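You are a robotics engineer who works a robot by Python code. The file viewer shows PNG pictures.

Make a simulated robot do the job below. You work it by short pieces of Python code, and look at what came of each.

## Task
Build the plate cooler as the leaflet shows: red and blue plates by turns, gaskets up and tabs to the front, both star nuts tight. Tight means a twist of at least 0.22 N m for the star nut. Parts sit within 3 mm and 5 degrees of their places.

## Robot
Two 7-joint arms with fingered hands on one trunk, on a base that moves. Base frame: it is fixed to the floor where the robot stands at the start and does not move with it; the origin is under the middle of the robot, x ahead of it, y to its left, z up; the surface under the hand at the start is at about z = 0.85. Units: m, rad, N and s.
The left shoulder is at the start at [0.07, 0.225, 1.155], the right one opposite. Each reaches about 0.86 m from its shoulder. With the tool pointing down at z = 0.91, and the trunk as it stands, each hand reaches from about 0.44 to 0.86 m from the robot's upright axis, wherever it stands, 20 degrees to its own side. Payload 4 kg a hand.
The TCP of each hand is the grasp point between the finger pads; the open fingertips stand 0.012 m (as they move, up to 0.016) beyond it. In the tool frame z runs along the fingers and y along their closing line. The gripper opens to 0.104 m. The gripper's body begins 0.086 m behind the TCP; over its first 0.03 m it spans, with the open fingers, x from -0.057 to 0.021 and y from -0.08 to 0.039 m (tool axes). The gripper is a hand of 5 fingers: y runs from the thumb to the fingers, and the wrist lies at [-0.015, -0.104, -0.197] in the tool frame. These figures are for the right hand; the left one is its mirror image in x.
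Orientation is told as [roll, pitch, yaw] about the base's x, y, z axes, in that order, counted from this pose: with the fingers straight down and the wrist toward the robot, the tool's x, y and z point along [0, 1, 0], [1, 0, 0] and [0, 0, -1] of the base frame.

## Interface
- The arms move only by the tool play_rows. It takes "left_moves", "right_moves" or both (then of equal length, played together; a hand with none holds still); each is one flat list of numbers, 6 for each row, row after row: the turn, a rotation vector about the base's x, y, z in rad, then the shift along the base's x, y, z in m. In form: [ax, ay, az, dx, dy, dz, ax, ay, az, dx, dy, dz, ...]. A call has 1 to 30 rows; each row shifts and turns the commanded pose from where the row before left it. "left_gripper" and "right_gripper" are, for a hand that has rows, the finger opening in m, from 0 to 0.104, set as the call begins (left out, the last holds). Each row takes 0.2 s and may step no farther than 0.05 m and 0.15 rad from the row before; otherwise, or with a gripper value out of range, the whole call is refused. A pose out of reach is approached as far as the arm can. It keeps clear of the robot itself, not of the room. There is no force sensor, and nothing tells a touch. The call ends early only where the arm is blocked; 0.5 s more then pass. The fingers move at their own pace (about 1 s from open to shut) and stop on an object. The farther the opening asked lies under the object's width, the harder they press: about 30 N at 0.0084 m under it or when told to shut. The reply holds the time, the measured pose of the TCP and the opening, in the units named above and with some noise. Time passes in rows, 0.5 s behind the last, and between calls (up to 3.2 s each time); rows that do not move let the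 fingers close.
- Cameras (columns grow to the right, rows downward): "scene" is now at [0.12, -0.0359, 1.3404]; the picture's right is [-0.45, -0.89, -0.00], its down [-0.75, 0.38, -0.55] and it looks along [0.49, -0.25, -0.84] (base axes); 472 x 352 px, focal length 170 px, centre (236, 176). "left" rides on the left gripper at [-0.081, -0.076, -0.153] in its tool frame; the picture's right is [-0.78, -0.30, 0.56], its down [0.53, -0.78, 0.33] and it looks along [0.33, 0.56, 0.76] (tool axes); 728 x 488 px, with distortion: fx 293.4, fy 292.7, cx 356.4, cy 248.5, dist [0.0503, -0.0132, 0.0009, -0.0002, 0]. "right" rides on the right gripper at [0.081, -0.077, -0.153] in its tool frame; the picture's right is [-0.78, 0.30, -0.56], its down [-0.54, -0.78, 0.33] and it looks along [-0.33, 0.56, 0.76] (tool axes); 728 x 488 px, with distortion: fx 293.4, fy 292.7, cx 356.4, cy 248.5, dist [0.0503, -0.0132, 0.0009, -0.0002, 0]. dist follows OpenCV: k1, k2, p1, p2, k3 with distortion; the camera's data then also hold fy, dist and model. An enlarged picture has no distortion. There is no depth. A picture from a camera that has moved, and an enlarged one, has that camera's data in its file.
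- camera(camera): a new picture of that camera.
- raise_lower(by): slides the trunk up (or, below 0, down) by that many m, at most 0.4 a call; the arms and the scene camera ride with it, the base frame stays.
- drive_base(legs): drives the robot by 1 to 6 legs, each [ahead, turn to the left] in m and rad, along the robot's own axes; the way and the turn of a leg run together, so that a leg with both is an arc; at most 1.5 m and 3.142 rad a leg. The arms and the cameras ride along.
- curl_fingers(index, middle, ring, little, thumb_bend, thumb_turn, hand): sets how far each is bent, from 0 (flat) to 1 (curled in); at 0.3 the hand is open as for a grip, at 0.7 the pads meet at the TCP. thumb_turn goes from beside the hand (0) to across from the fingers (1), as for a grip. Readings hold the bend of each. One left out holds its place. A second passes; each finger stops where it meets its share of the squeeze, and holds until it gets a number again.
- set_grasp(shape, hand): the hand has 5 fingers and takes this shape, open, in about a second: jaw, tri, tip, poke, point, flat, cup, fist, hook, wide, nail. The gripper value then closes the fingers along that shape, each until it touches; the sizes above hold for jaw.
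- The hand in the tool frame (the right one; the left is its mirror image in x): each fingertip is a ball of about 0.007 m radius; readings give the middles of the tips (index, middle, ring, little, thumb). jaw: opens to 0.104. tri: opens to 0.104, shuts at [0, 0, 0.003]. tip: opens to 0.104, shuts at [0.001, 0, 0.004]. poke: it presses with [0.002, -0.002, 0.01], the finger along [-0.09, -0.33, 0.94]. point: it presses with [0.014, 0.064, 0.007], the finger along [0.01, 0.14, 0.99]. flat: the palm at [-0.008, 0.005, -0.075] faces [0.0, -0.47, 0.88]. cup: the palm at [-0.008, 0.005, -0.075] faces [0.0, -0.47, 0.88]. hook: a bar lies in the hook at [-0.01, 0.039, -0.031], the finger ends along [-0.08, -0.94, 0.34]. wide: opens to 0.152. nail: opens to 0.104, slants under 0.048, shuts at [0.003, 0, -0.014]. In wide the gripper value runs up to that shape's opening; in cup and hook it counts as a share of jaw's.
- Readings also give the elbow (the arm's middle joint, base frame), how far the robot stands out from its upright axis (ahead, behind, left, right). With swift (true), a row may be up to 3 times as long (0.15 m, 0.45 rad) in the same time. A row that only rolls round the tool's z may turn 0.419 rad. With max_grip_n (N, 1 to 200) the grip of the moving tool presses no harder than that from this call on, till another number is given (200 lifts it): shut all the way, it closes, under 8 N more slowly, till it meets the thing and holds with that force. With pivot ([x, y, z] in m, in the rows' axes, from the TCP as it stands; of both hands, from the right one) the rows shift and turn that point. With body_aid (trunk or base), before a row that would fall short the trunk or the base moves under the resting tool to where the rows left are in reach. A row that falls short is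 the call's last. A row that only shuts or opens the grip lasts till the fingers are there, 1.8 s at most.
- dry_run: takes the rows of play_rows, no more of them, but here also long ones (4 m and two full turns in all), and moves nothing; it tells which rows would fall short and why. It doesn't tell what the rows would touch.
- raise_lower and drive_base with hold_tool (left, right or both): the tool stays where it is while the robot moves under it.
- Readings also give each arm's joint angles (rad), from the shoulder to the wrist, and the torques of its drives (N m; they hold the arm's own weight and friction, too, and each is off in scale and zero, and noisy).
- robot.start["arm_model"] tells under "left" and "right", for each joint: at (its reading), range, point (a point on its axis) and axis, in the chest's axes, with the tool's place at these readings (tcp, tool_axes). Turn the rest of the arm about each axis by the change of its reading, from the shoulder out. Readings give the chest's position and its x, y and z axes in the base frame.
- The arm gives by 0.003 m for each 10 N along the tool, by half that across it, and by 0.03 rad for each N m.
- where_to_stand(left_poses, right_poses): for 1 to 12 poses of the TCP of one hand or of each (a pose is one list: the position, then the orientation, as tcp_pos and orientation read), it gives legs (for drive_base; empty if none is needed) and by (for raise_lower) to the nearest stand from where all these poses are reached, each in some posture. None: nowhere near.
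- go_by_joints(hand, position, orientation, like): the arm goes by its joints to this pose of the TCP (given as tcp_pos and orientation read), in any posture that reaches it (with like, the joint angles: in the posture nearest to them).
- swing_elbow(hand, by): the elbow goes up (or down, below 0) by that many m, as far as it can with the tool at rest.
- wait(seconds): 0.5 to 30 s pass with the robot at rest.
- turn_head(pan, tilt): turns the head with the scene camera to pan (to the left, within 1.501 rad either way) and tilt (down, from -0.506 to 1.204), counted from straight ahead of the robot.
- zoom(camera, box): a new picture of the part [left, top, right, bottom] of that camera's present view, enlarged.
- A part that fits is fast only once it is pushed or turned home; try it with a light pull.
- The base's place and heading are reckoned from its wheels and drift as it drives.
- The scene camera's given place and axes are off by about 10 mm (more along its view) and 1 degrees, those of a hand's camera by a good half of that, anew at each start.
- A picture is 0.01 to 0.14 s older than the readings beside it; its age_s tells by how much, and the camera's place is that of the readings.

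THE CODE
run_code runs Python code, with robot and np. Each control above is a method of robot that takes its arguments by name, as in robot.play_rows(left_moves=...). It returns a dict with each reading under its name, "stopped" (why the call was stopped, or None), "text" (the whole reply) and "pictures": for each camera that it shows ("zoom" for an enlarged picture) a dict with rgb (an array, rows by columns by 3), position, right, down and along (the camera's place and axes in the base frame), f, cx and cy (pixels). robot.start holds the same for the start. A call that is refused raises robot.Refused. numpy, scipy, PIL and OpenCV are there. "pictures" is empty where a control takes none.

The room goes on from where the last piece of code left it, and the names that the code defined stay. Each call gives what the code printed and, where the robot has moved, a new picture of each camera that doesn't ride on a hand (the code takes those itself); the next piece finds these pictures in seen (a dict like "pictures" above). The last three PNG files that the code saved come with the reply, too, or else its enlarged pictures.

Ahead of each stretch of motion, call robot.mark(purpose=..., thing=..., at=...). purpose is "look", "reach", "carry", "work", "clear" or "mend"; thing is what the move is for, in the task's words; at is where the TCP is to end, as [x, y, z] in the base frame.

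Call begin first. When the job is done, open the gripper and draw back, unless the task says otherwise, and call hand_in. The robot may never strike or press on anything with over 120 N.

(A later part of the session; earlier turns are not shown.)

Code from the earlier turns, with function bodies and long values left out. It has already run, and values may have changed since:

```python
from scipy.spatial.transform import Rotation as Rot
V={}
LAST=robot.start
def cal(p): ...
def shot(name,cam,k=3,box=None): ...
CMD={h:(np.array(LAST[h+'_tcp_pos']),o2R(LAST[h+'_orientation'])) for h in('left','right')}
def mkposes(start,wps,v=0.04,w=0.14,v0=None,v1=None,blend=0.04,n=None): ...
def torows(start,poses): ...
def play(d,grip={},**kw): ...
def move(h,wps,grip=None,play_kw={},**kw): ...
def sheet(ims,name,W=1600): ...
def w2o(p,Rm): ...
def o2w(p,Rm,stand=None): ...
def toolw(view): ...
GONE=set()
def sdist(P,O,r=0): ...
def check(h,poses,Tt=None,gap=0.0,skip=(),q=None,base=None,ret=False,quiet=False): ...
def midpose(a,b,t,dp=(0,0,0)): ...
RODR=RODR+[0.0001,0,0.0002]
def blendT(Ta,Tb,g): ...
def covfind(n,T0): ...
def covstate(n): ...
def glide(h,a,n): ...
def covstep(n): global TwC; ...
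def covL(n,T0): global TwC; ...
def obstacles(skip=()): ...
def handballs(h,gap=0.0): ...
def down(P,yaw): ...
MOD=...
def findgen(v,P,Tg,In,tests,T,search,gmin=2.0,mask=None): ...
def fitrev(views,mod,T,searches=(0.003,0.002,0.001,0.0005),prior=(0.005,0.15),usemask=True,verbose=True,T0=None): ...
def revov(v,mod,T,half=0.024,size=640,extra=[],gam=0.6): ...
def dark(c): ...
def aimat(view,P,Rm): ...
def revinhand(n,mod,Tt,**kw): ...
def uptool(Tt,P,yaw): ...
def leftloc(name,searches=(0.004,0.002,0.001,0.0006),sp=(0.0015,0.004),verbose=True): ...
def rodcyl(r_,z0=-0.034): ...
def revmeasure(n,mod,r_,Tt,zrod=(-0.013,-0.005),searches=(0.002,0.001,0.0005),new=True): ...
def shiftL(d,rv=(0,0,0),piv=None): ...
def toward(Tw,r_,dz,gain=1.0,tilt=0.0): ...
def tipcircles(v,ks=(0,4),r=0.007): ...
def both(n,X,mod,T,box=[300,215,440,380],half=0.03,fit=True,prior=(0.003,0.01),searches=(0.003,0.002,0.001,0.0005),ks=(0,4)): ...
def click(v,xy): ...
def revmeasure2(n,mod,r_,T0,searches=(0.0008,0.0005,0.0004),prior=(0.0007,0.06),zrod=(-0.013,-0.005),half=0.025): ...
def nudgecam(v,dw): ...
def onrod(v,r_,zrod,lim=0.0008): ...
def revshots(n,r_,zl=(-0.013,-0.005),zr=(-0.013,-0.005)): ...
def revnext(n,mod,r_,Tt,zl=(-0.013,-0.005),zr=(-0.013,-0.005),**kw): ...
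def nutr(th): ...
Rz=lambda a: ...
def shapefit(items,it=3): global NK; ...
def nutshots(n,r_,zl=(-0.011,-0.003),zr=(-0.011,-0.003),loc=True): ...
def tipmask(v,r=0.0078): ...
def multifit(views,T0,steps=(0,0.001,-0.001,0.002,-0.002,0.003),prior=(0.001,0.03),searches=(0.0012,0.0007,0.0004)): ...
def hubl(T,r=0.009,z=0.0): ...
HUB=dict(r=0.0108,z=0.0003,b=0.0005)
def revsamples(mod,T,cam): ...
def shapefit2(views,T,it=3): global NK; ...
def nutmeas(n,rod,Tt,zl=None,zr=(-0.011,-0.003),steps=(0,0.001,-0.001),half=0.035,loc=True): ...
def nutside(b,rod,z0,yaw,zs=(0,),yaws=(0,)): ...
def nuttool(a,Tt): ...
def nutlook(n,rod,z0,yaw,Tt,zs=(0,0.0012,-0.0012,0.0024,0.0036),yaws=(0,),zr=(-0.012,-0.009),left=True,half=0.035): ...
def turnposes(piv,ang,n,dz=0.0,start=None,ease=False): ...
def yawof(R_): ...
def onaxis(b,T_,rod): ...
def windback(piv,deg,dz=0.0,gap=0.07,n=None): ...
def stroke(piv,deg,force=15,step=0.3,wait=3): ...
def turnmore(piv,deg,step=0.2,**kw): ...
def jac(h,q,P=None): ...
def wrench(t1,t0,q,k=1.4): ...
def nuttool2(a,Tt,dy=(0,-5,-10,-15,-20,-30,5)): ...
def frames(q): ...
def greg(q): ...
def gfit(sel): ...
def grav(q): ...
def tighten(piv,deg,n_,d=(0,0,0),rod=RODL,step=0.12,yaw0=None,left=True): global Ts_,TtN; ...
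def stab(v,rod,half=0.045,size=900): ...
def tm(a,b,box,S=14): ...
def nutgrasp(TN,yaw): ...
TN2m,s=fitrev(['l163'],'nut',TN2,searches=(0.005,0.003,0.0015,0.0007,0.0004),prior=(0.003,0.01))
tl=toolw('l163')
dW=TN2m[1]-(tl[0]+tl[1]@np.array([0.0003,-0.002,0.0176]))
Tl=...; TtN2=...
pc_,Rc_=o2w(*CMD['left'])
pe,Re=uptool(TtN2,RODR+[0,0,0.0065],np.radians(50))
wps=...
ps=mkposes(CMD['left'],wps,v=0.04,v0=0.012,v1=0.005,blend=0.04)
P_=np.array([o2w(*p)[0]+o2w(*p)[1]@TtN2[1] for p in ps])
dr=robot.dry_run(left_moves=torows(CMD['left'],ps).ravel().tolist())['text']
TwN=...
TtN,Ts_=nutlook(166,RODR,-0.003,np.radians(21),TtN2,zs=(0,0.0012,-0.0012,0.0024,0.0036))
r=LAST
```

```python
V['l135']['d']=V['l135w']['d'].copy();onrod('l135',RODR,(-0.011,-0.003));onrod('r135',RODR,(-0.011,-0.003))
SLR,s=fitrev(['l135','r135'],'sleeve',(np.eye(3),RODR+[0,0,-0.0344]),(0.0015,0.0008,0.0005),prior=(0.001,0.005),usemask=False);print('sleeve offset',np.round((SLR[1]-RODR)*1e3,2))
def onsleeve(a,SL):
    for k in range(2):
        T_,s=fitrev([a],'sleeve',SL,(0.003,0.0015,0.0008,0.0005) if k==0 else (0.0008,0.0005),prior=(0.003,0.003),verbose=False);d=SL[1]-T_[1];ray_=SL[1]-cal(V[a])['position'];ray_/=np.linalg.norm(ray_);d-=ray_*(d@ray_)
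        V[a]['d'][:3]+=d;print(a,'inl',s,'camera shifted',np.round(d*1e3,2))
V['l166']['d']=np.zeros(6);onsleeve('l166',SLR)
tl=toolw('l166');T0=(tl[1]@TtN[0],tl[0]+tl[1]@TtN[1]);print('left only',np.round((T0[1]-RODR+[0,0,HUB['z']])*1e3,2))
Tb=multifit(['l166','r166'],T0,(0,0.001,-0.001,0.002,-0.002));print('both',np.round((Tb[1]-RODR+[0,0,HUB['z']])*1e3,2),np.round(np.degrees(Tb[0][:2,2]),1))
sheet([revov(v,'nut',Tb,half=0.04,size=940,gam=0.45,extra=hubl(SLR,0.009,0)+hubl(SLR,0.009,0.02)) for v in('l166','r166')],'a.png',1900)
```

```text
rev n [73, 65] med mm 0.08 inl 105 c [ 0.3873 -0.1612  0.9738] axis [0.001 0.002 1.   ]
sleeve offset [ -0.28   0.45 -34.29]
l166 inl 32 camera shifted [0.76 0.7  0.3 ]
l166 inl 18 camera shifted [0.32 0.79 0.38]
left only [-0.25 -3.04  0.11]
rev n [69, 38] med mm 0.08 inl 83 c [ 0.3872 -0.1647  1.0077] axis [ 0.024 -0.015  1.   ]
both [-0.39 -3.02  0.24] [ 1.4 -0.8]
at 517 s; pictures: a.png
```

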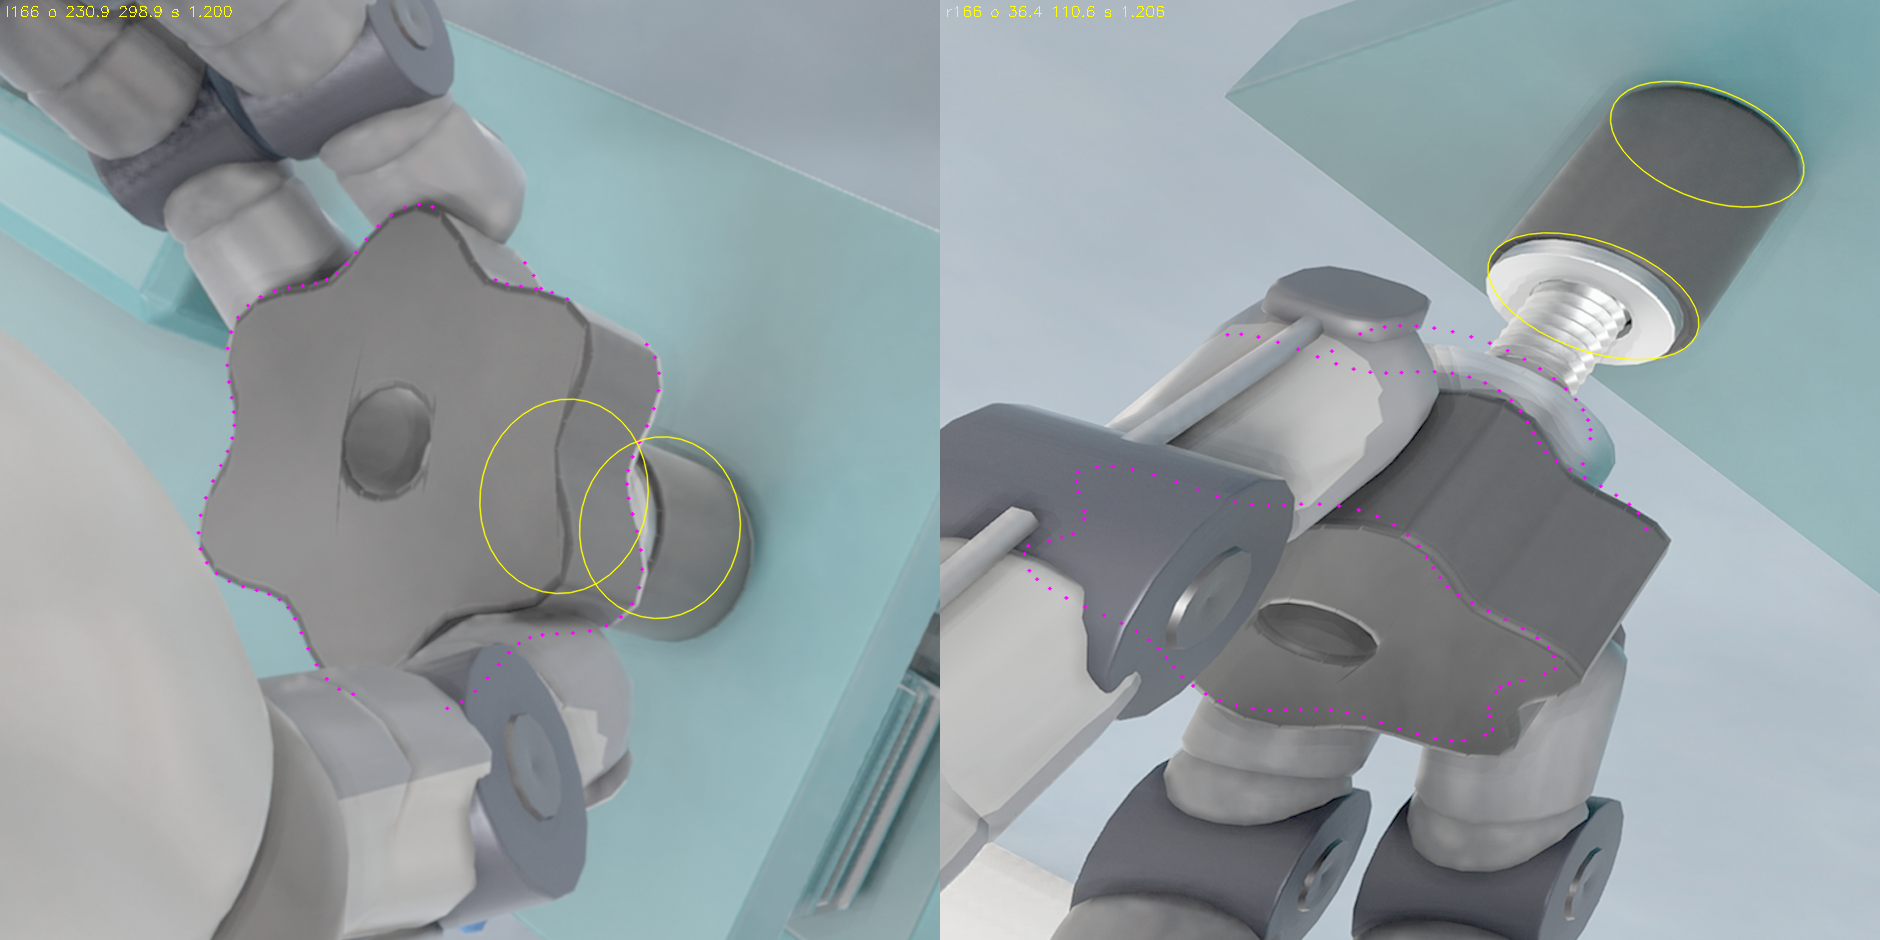

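```python
MOD['sleeve2']={'circ':[(0.0088,0.0003,'bot',-1,None)],'cyl':[(0.009,0.002,0.012,None)]}
def onsleeve(a,SL,first=(0.003,0.0015,0.0008,0.0005)):
    tl=toolw(a);nutb=np.array([list(tl[0]+tl[1]@(TtN[1]-[0,0,z]))+[0.0195] for z in(0.013,)])
    global tipmask
    tm0=tipmask;tipmask=lambda v:np.vstack([tm0(v),nutb])
    try:
        for k in range(3):
            T_,s=fitrev([a],'sleeve2',SL,first if k==0 else (0.0008,0.0005),prior=(0.003,0.003),verbose=False);d=SL[1]-T_[1];ray_=SL[1]-cal(V[a])['position'];ray_/=np.linalg.norm(ray_);d-=ray_*(d@ray_)
            V[a]['d'][:3]+=d;print(a,'inl',s,'camera shifted',np.round(d*1e3,2))
    finally:tipmask=tm0
V['l166']['d']=np.r_[V['l166']['d'][:3]+[0.0018,0.001,0],0,0,0];onsleeve('l166',SLR);print(V['l166']['d'])
tl=toolw('l166');T0=(tl[1]@TtN[0],tl[0]+tl[1]@TtN[1]);print('left only',np.round((T0[1]-RODR+[0,0,HUB['z']])*1e3,2))
ca,cb=cal(V['l166'])['position'],cal(V['r166'])['position']
def cross2(c1,P1,c2,P2):
    d1,d2=P1-c1,P2-c2;s=np.linalg.lstsq(np.c_[d1,-d2],c2-c1,rcond=None)[0];return (c1+s[0]*d1+c2+s[1]*d2)/2,np.linalg.norm(c1+s[0]*d1-c2-s[1]*d2)
up_=np.array([0,0,0.014]);X_,e_=cross2(ca,T0[1]+T0[0]@up_,cb,Ts_[1]+Ts_[0]@up_);Tb=(Ts_[0],X_-Ts_[0]@up_);print('rays meet',np.round((Tb[1]-RODR+[0,0,HUB['z']])*1e3,2),'miss %.2f'%(e_*1e3))
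sheet([revov(v,'nut',Tb,half=0.04,size=940,gam=0.45,extra=hubl(SLR,0.009,0)+hubl(SLR,0.009,0.02)) for v in('l166','r166')],'a.png',1900)
```

```text
l166 inl 22 camera shifted [1.79 3.64 1.8 ]
l166 inl 2 camera shifted [0.43 0.05 0.  ]
l166 inl 4 camera shifted [ 0.08 -0.42 -0.23]
[0.0052 0.0058 0.0023 0.     0.     0.    ]
left only [-2.3  -6.1  -4.78]
rays meet [-2.26 -4.7  -0.44] miss 7.36
at 517 s; pictures: a.png
```

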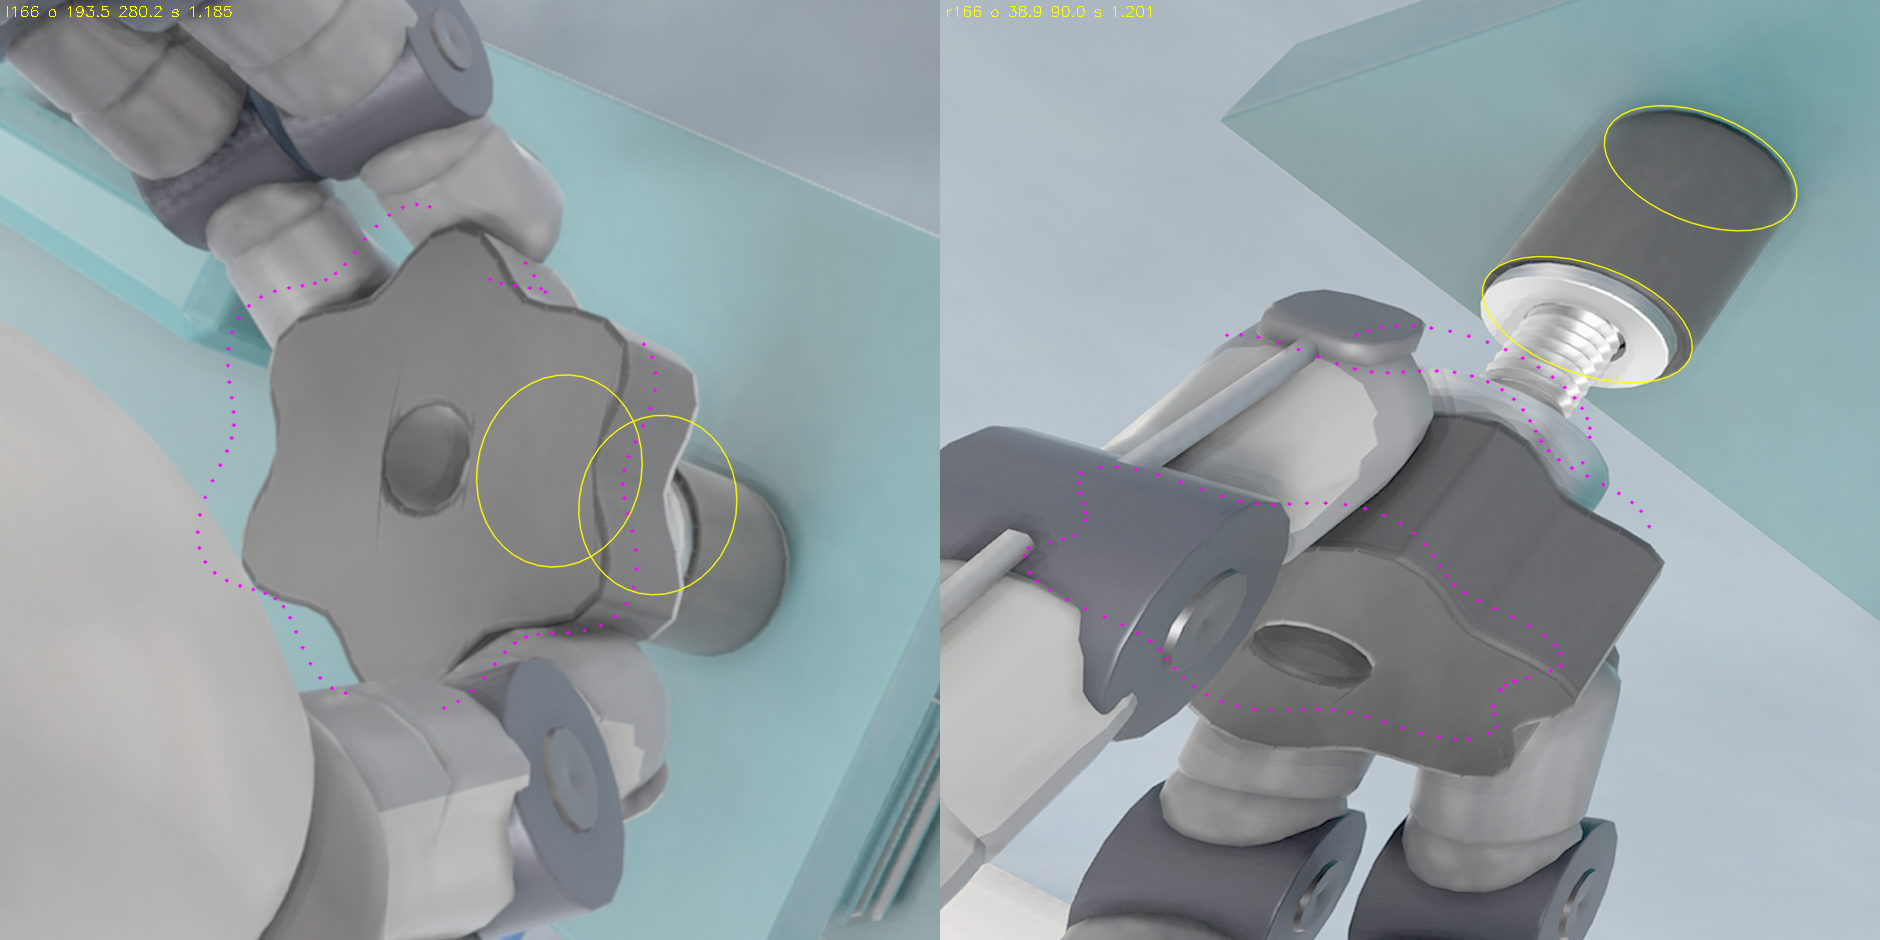

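```python
def camshift(a,d):
    p0_=cal(V[a])['position'].copy();d0=V[a]['d'].copy();J=np.zeros((3,3))
    for i in range(3):
        V[a]['d']=d0.copy();V[a]['d'][i]+=1e-3;J[:,i]=(cal(V[a])['position']-p0_)/1e-3
    V[a]['d']=d0.copy();V[a]['d'][:3]+=np.linalg.solve(J,d)
def onsleeve(a,SL,first=(0.003,0.0015,0.0008,0.0005)):
    tl=toolw(a);nutb=np.array([list(tl[0]+tl[1]@(TtN[1]-[0,0,z]))+[0.0195] for z in(0.013,)])
    global tipmask
    tm0=tipmask;tipmask=lambda v:np.vstack([tm0(v),nutb])
    try:
        for k in range(3):
            T_,s=fitrev([a],'sleeve2',SL,first if k==0 else (0.0008,0.0005),prior=(0.003,0.003),verbose=False);d=SL[1]-T_[1];ray_=SL[1]-cal(V[a])['position'];ray_/=np.linalg.norm(ray_);d-=ray_*(d@ray_)
            camshift(a,d);print(a,'inl',s,'camera shifted',np.round(d*1e3,2))
    finally:tipmask=tm0
V['l166']['d']=np.zeros(6);onsleeve('l166',SLR)
tl=toolw('l166');T0=(tl[1]@TtN[0],tl[0]+tl[1]@TtN[1]);print('left only',np.round((T0[1]-RODR+[0,0,HUB['z']])*1e3,2))
ca,cb=cal(V['l166'])['position'],cal(V['r166'])['position']
X_,e_=cross2(ca,T0[1]+T0[0]@up_,cb,Ts_[1]+Ts_[0]@up_);Tb=(Ts_[0],X_-Ts_[0]@up_);print('rays meet',np.round((Tb[1]-RODR+[0,0,HUB['z']])*1e3,2),'miss %.2f'%(e_*1e3))
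sheet([revov(v,'nut',Tb,half=0.04,size=940,gam=0.45,extra=hubl(SLR,0.009,0)+hubl(SLR,0.009,0.02)) for v in('l166','r166')],'a.png',1900)
```

```text
l166 inl 22 camera shifted [0.87 0.7  0.29]
l166 inl 21 camera shifted [0.01 0.01 0.  ]
l166 inl 21 camera shifted [ 0. -0. -0.]
left only [ 1.47 -1.6   2.02]
rays meet [ 1.24 -0.16 -0.34] miss 0.02
at 517 s; pictures: a.png
```

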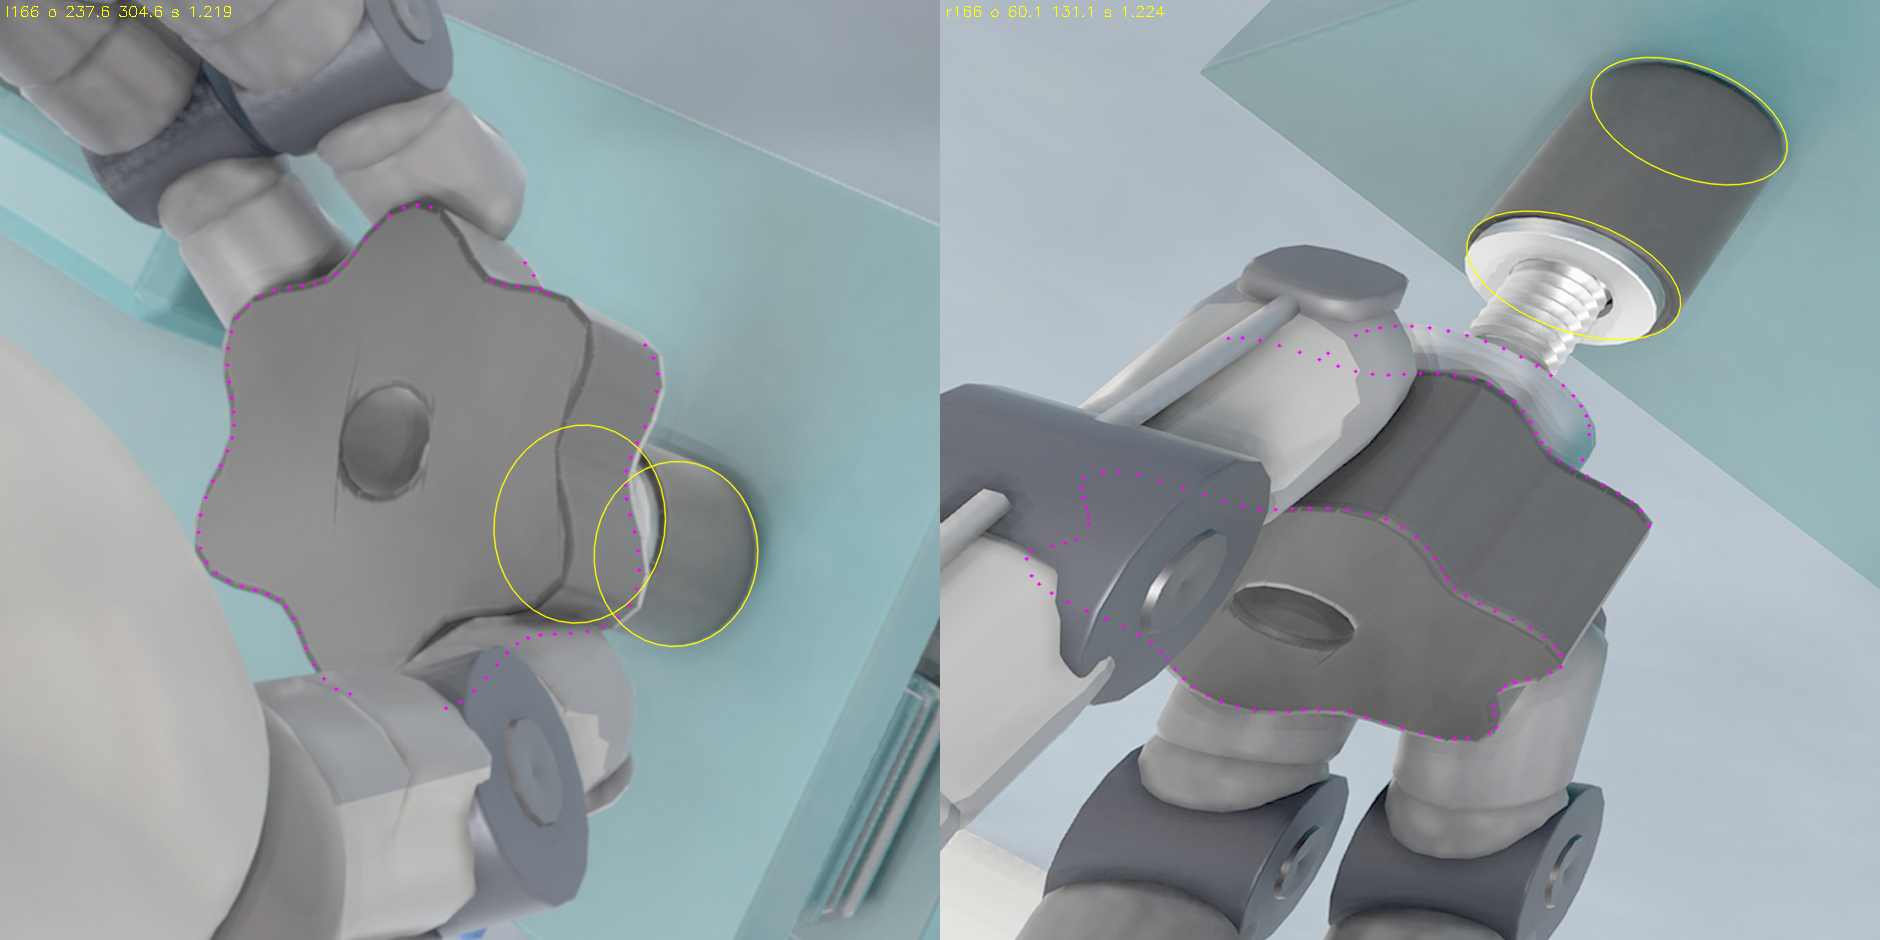

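```python
play({'left':[shiftL(np.array(d)*1e-3) for d in((-0.5,0,2.5),(-1.2,0.15,3.2),(-1.2,0.15,1.5),(-1.2,0.15,-1.0))]})
TtN,Ts_=nutlook(167,RODR,-0.004,np.radians(20.5),TtN,zs=(0,0.0012,-0.0012,0.0024,0.0036));onaxis('r167',Ts_,RODR)
r=LAST;wrench(r['left_joint torques'],grav(r['left_joint angles']),r['left_joint angles'],1.0)
```

```text
left rows 4 p [ 0.3951 -0.1427  1.0212] err [ 0.7 -1.2  1.6] [ 0.     0.    -0.001] gap 0.0275 q [1.735, -0.089, -1.745, 1.15, 1.337, -1.925, 2.318]
["left joints allow a turn about the tool's z of: [3.84, -0.698]"]
l167 inl 58 in tool [ 0.9 -2.6 17.1] [-0.008 -0.003 -1.   ] yaw in tool 119.9 tq [14.9, 0.99, 6.95, -1.51, -0.56, -0.26, 0.11]
r167 inl 68 hub bottom - tip [-1.88 -1.17 -3.05] tilt [ 0.7 -0.1] nut yaw 20.5
on-axis hub bottom - tip -4.30
F [ 0.6 -0.2 -1.2] M [ 0.05 -0.07  0.06] twist clockwise -0.06 +- 0.10
at 519 s; pictures: scene, a.png
```

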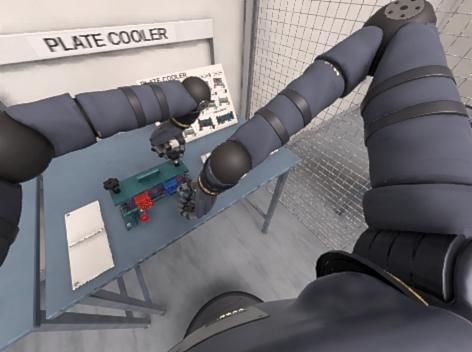

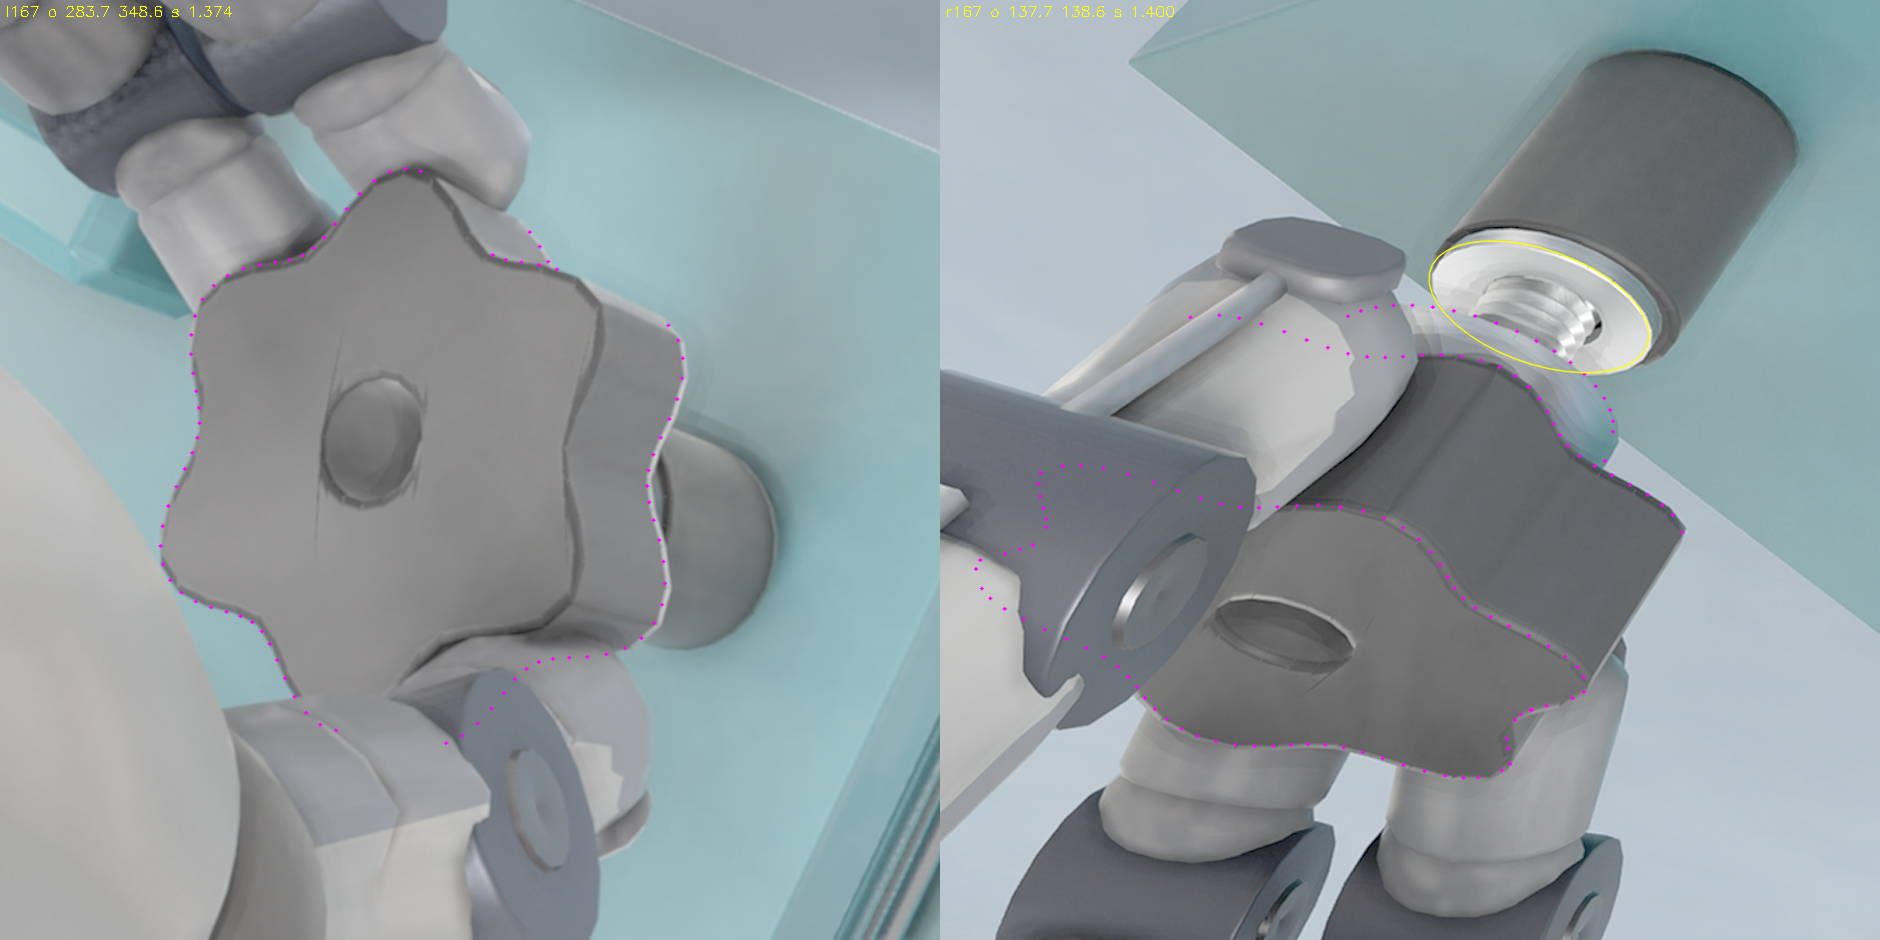

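```python
play({'left':[shiftL([0.0001,0.0003,dz]) for dz in(-0.002,-0.0045,-0.0065,-0.0075)]})
TtN,Ts_=nutlook(168,RODR,-0.0095,np.radians(20.5),TtN,zs=(0,0.0012,-0.0012,0.0024));onaxis('r168',Ts_,RODR)
r=LAST;wrench(r['left_joint torques'],grav(r['left_joint angles']),r['left_joint angles'],1.0);print(CMD['left'][0],yawof(CMD['left'][1]))
```

```text
left rows 4 p [ 0.3934 -0.1431  1.0167] err [-1.1 -1.9  4.6] [-0.    -0.002  0.001] gap 0.0275 q [1.726, -0.087, -1.749, 1.155, 1.33, -1.922, 2.327]
["left joints allow a turn about the tool's z of: [3.84, -0.698]"]
l168 inl 60 in tool [ 0.8 -2.6 16.7] [-0.002 -0.007 -1.   ] yaw in tool 120.0 tq [12.69, 1.1, 6.12, -0.95, -0.19, -0.11, 0.0]
r168 inl 70 hub bottom - tip [-1.03 -0.28 -8.81] tilt [-0.5  0.2] nut yaw 20.0
on-axis hub bottom - tip -9.44
F [ 0.3  0.5 -5.4] M [ 0.02 -0.08 -0.03] twist clockwise 0.03 +- 0.10
[ 0.3945 -0.1412  1.0121] 51.72267025840136
at 520 s; pictures: scene, a.png
```

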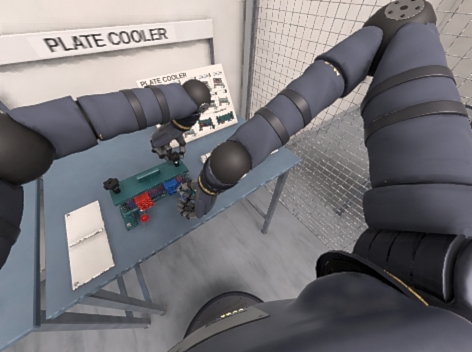

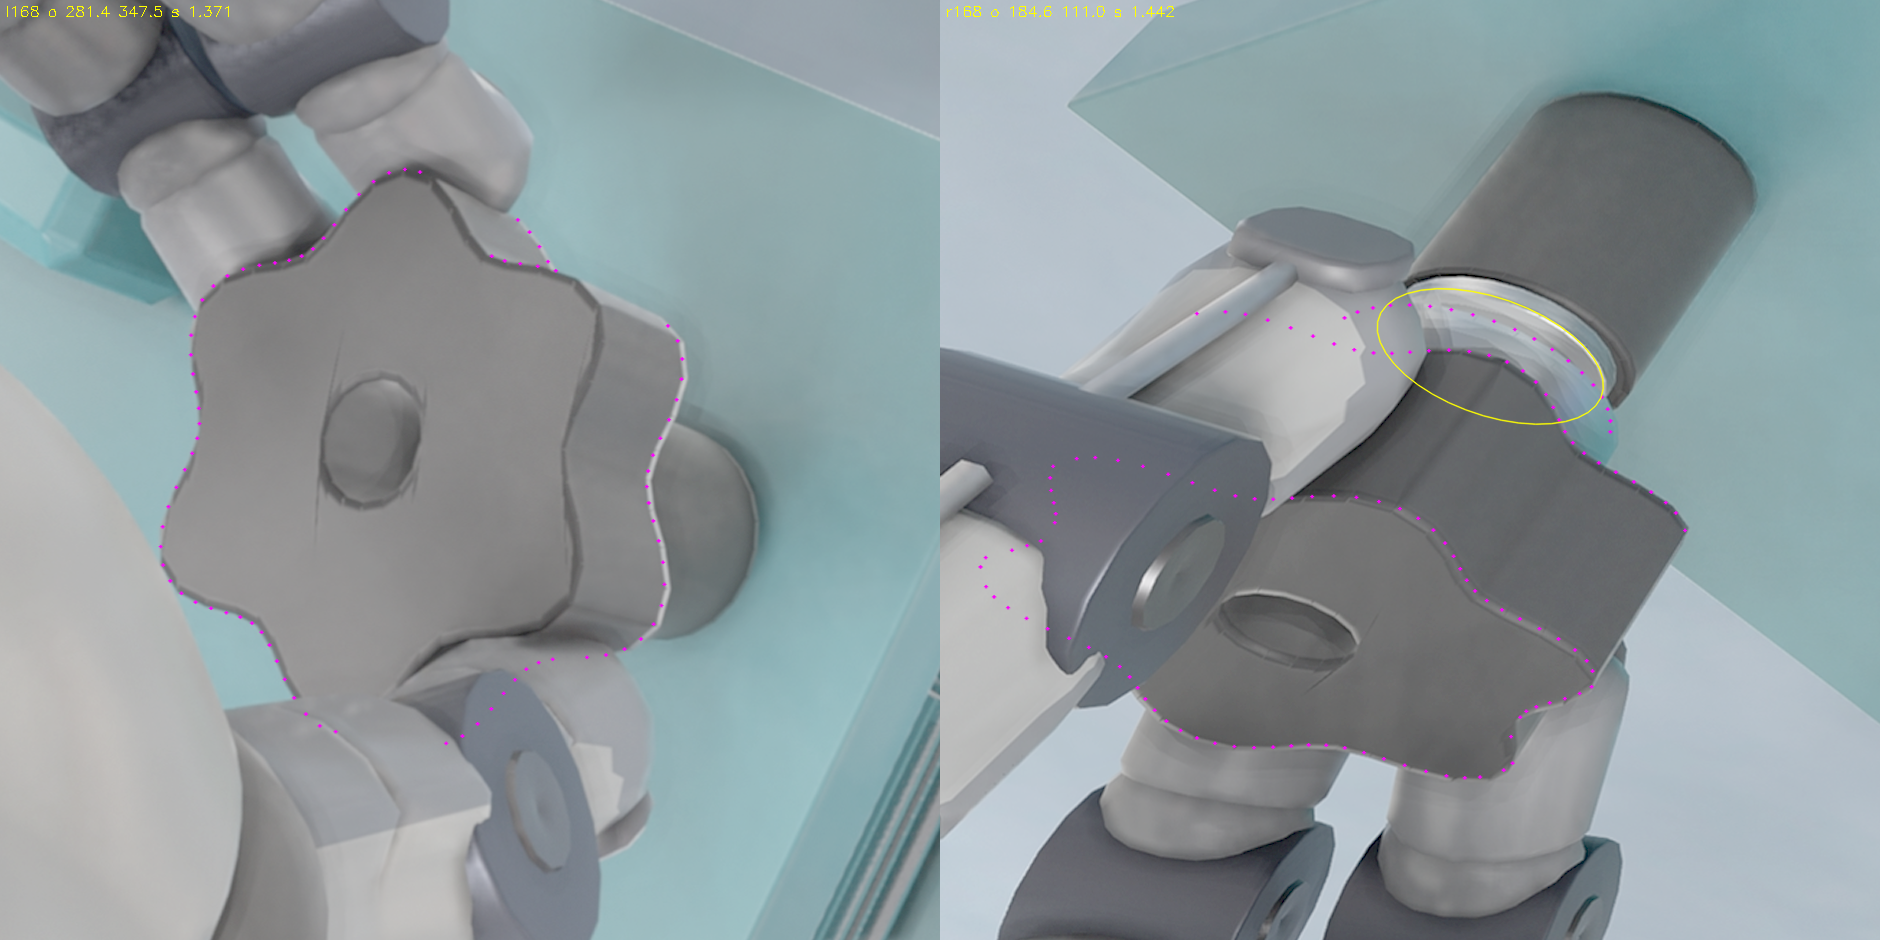

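```python
PIVR=np.array([0.3928,-0.1437])
robot.mark(purpose='work',thing='star nut 2',at=[0.393,-0.144,1.012])
c=CMD['left'];ps=turnposes(PIVR,-np.radians(180),17,+0.0005,start=(c[0]+[0,-0.0007,0],c[1]),ease=True)
check('left',ps,gap=0.03,skip=('rodR','sl2'));dr=robot.dry_run(left_moves=torows(CMD['left'],ps).ravel().tolist())['text'];print(dr[:40])
if 'every row is in reach' in dr:
    play({'left':ps})
    TtN,Ts_=nutlook(169,RODR,-0.0101,np.radians(20),TtN,zs=(0,0.0007,-0.0007));onaxis('r169',Ts_,RODR)
    r=LAST;wrench(r['left_joint torques'],grav(r['left_joint angles']),r['left_joint angles'],1.0)
```

```text
rows 17 near: [('hand', 'cov', 27, 0), ('hand', 'handle', 29, 0), ('hand', 'stack', 38, 0), ('hand', 'other', 40, 6), ('hand', 'tabs-1', 46, 8)]
  ik err max 0.0000 margin 0.17 q end [ 1.44  0.19 -1.25  1.01  1.9  -1.5  -1.17]
every row is in reach
left fingertips at
left rows 17 p [ 0.3896 -0.1466  1.0155] err [-1.5 -1.1  2.9] [-0.002  0.003  0.004] gap 0.0277 q [1.51, 0.211, -1.398, 1.012, 2.037, -1.428, -1.19]
["left joints allow a turn about the tool's z of: [0.698, -3.665]"]
l169 inl 58 in tool [ 0.6 -3.3 16.7] [-0.001  0.002 -1.   ] yaw in tool 117.9 tq [15.17, -0.62, 7.14, 0.43, 0.15, 0.75, -0.17]
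r169 inl 41 hub bottom - tip [  0.15   0.94 -10.41] tilt [ 0.  -0.5] nut yaw 24.1
on-axis hub bottom - tip -10.11
F [ 1.6 -2.5 -4. ] M [-0.03  0.05 -0.09] twist clockwise 0.09 +- 0.10
at 523 s; pictures: scene, a.png
```

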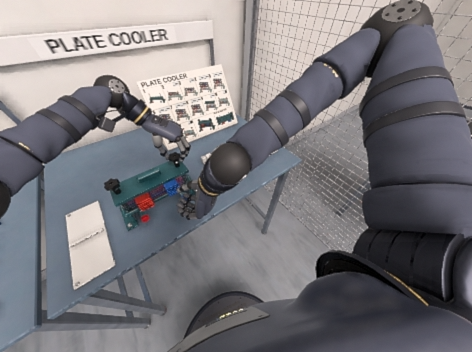

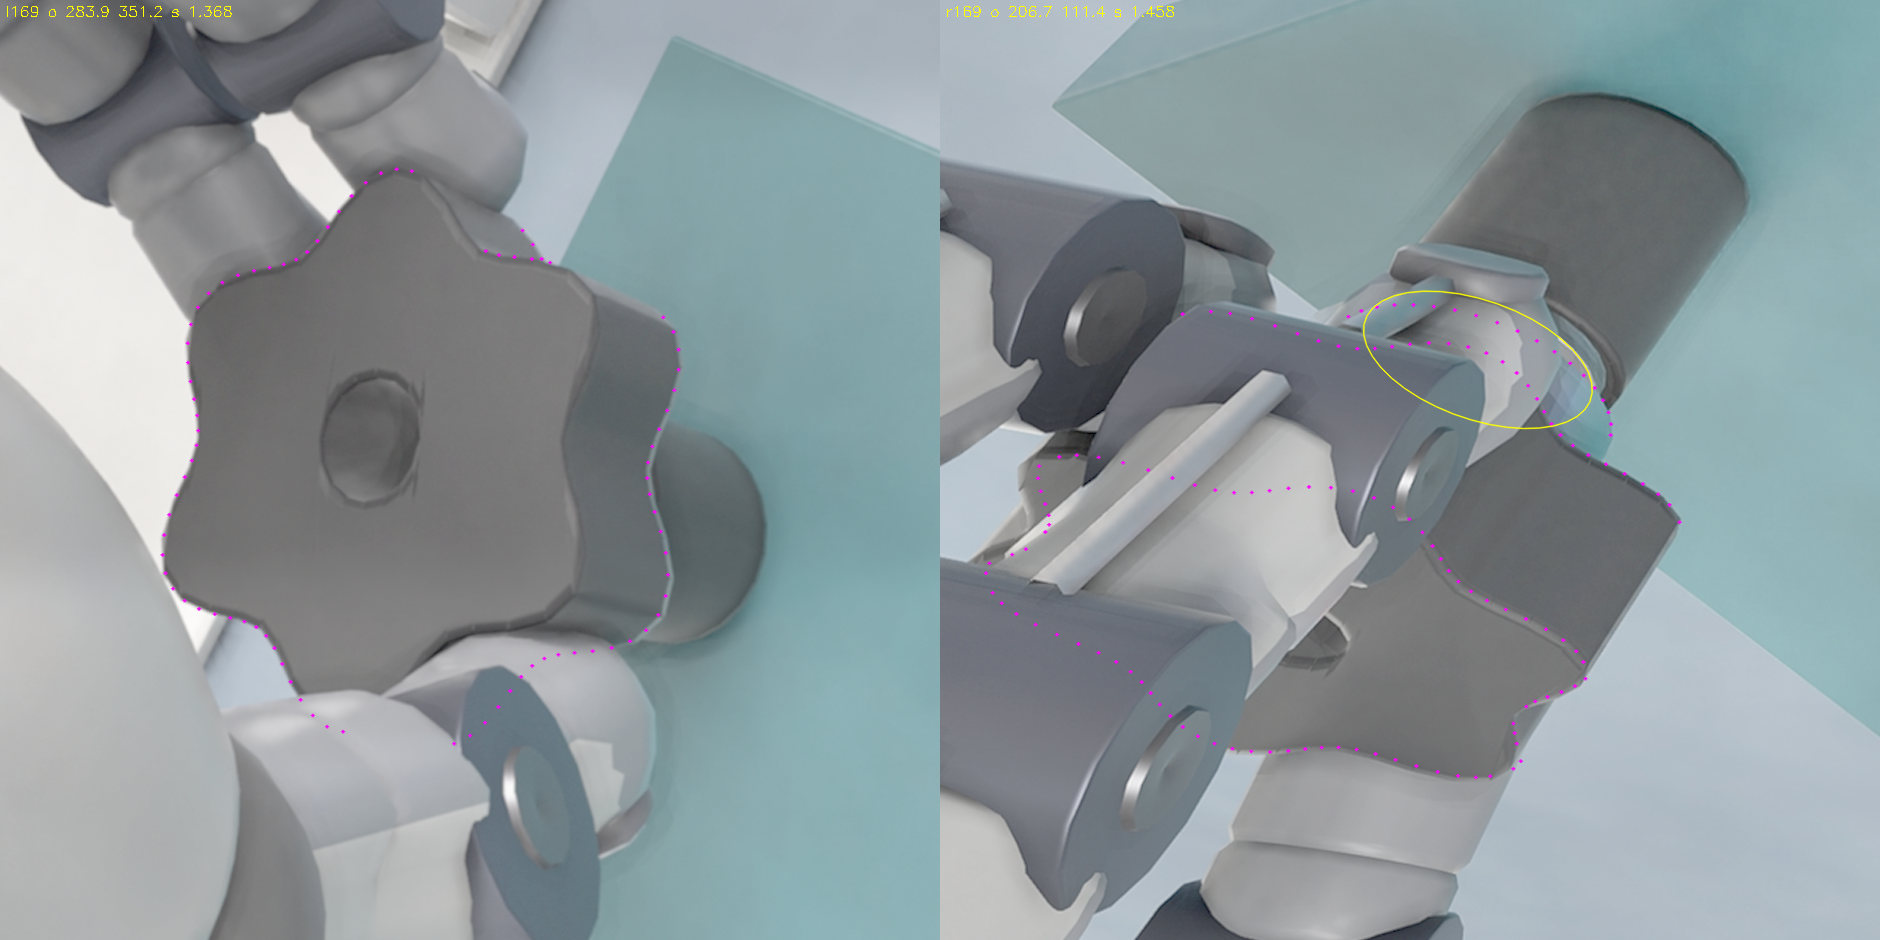

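```python
TOT=178.
def phase():return np.degrees(np.arctan2(TtN[0][1,0],TtN[0][0,0]))
def cycle(n_,piv,rod,z0,dz=0.0,end=-128.3,force=15,ph=122,base=180):
    global TtN,Ts_,TOT
    wb=base+ph-phase();windback(piv,wb,dz,gap=0.068);deg=yawof(CMD['left'][1])-end;stroke(piv,deg,force,wait=4)
    TtN=(Rz(np.radians(ph-2-phase()))@TtN[0],TtN[1]);a='l%d'%n_;shot(a,'left',6,[270,200,500,400]);TtN=nuttool2(a,TtN,(0,-5,-10,5));Rw=toolw(a)[1]@TtN[0];y=np.arctan2(Rw[1,0],Rw[0,0])%(np.pi/3)
    TtN,Ts_=nutlook(n_,rod,z0,y,TtN,zs=(0,0.0006,-0.0006));z=onaxis('r%d'%n_,Ts_,rod);TOT+=deg-(ph-phase());r=LAST;wrench(r['left_joint torques'],grav(r['left_joint angles']),r['left_joint angles'],1.0);print('TOTAL',round(TOT),'wb',round(wb,1));return z
z=cycle(170,PIVR,RODR,-0.0107,0.0018)
if z<-0.0103 and abs(phase()-120)<6:z=cycle(171,PIVR,RODR,-0.0113,0.0)
```

```text
left rows 13 p [ 0.3939 -0.1424  1.0153] err [-0.4 -0.6  0.9] [-0.001  0.001  0.001] gap 0.0683 q [1.707, -0.105, -1.726, 1.107, 1.33, -1.962, 2.367]
["left joints allow a turn about the tool's z of: [3.84, -0.524]"]
left rows 17 p [ 0.3893 -0.1461  1.0145] err [-1.8 -0.6  0.7] [-0.007 -0.006  0.   ] gap 0.0275 q [1.515, 0.216, -1.401, 1.025, 2.037, -1.422, -1.196]
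["left joints allow a turn about the tool's z of: [0.698, -3.84]"]
l170 inl 62 in tool [ 0.3 -3.1 16.6] [ 0.002 -0.001 -1.   ] yaw in tool 119.5 tq [17.03, 0.77, 8.95, -0.13, -0.02, 0.89, -0.17]
r170 inl 35 hub bottom - tip [ -0.84   0.54 -10.45] tilt [-0.2 -1.8] nut yaw 21.1
on-axis hub bottom - tip -10.80
F [ 3.7 -1.3 -0.1] M [-0.04  0.03 -0.04] twist clockwise 0.04 +- 0.10
TOTAL 360 wb 184.1
left rows 12 p [ 0.3941 -0.1419  1.0157] err [-0.3 -0.1  1.9] [-0.002  0.004 -0.001] gap 0.0683 q [1.663, -0.091, -1.667, 1.124, 1.251, -1.986, 2.332]
["left joints allow a turn about the tool's z of: [3.84, -0.698]"]
left rows 17 p [ 0.3909 -0.1469  1.0144] err [-0.2 -1.4  1.3] [-0.011  0.001  0.001] gap 0.0238 q [1.52, 0.215, -1.408, 1.014, 2.053, -1.422, -1.199]
["left joints allow a turn about the tool's z of: [0.698, -3.84]"]
l171 inl 61 in tool [-0.4 -3.7 17. ] [ 0.004  0.005 -1.   ] yaw in tool 119.3 tq [16.19, 1.0, 8.28, -0.33, -0.11, 0.76, -0.13]
r171 inl 42 hub bottom - tip [ -0.99   0.39 -10.89] tilt [-0.2 -1.4] nut yaw 22.4
on-axis hub bottom - tip -11.36
F [ 3.5 -0.8 -1.6] M [-0.06  0.06 -0.  ] twist clockwise 0.00 +- 0.10
TOTAL 539 wb 182.5
at 543 s; pictures: scene, a.png
```

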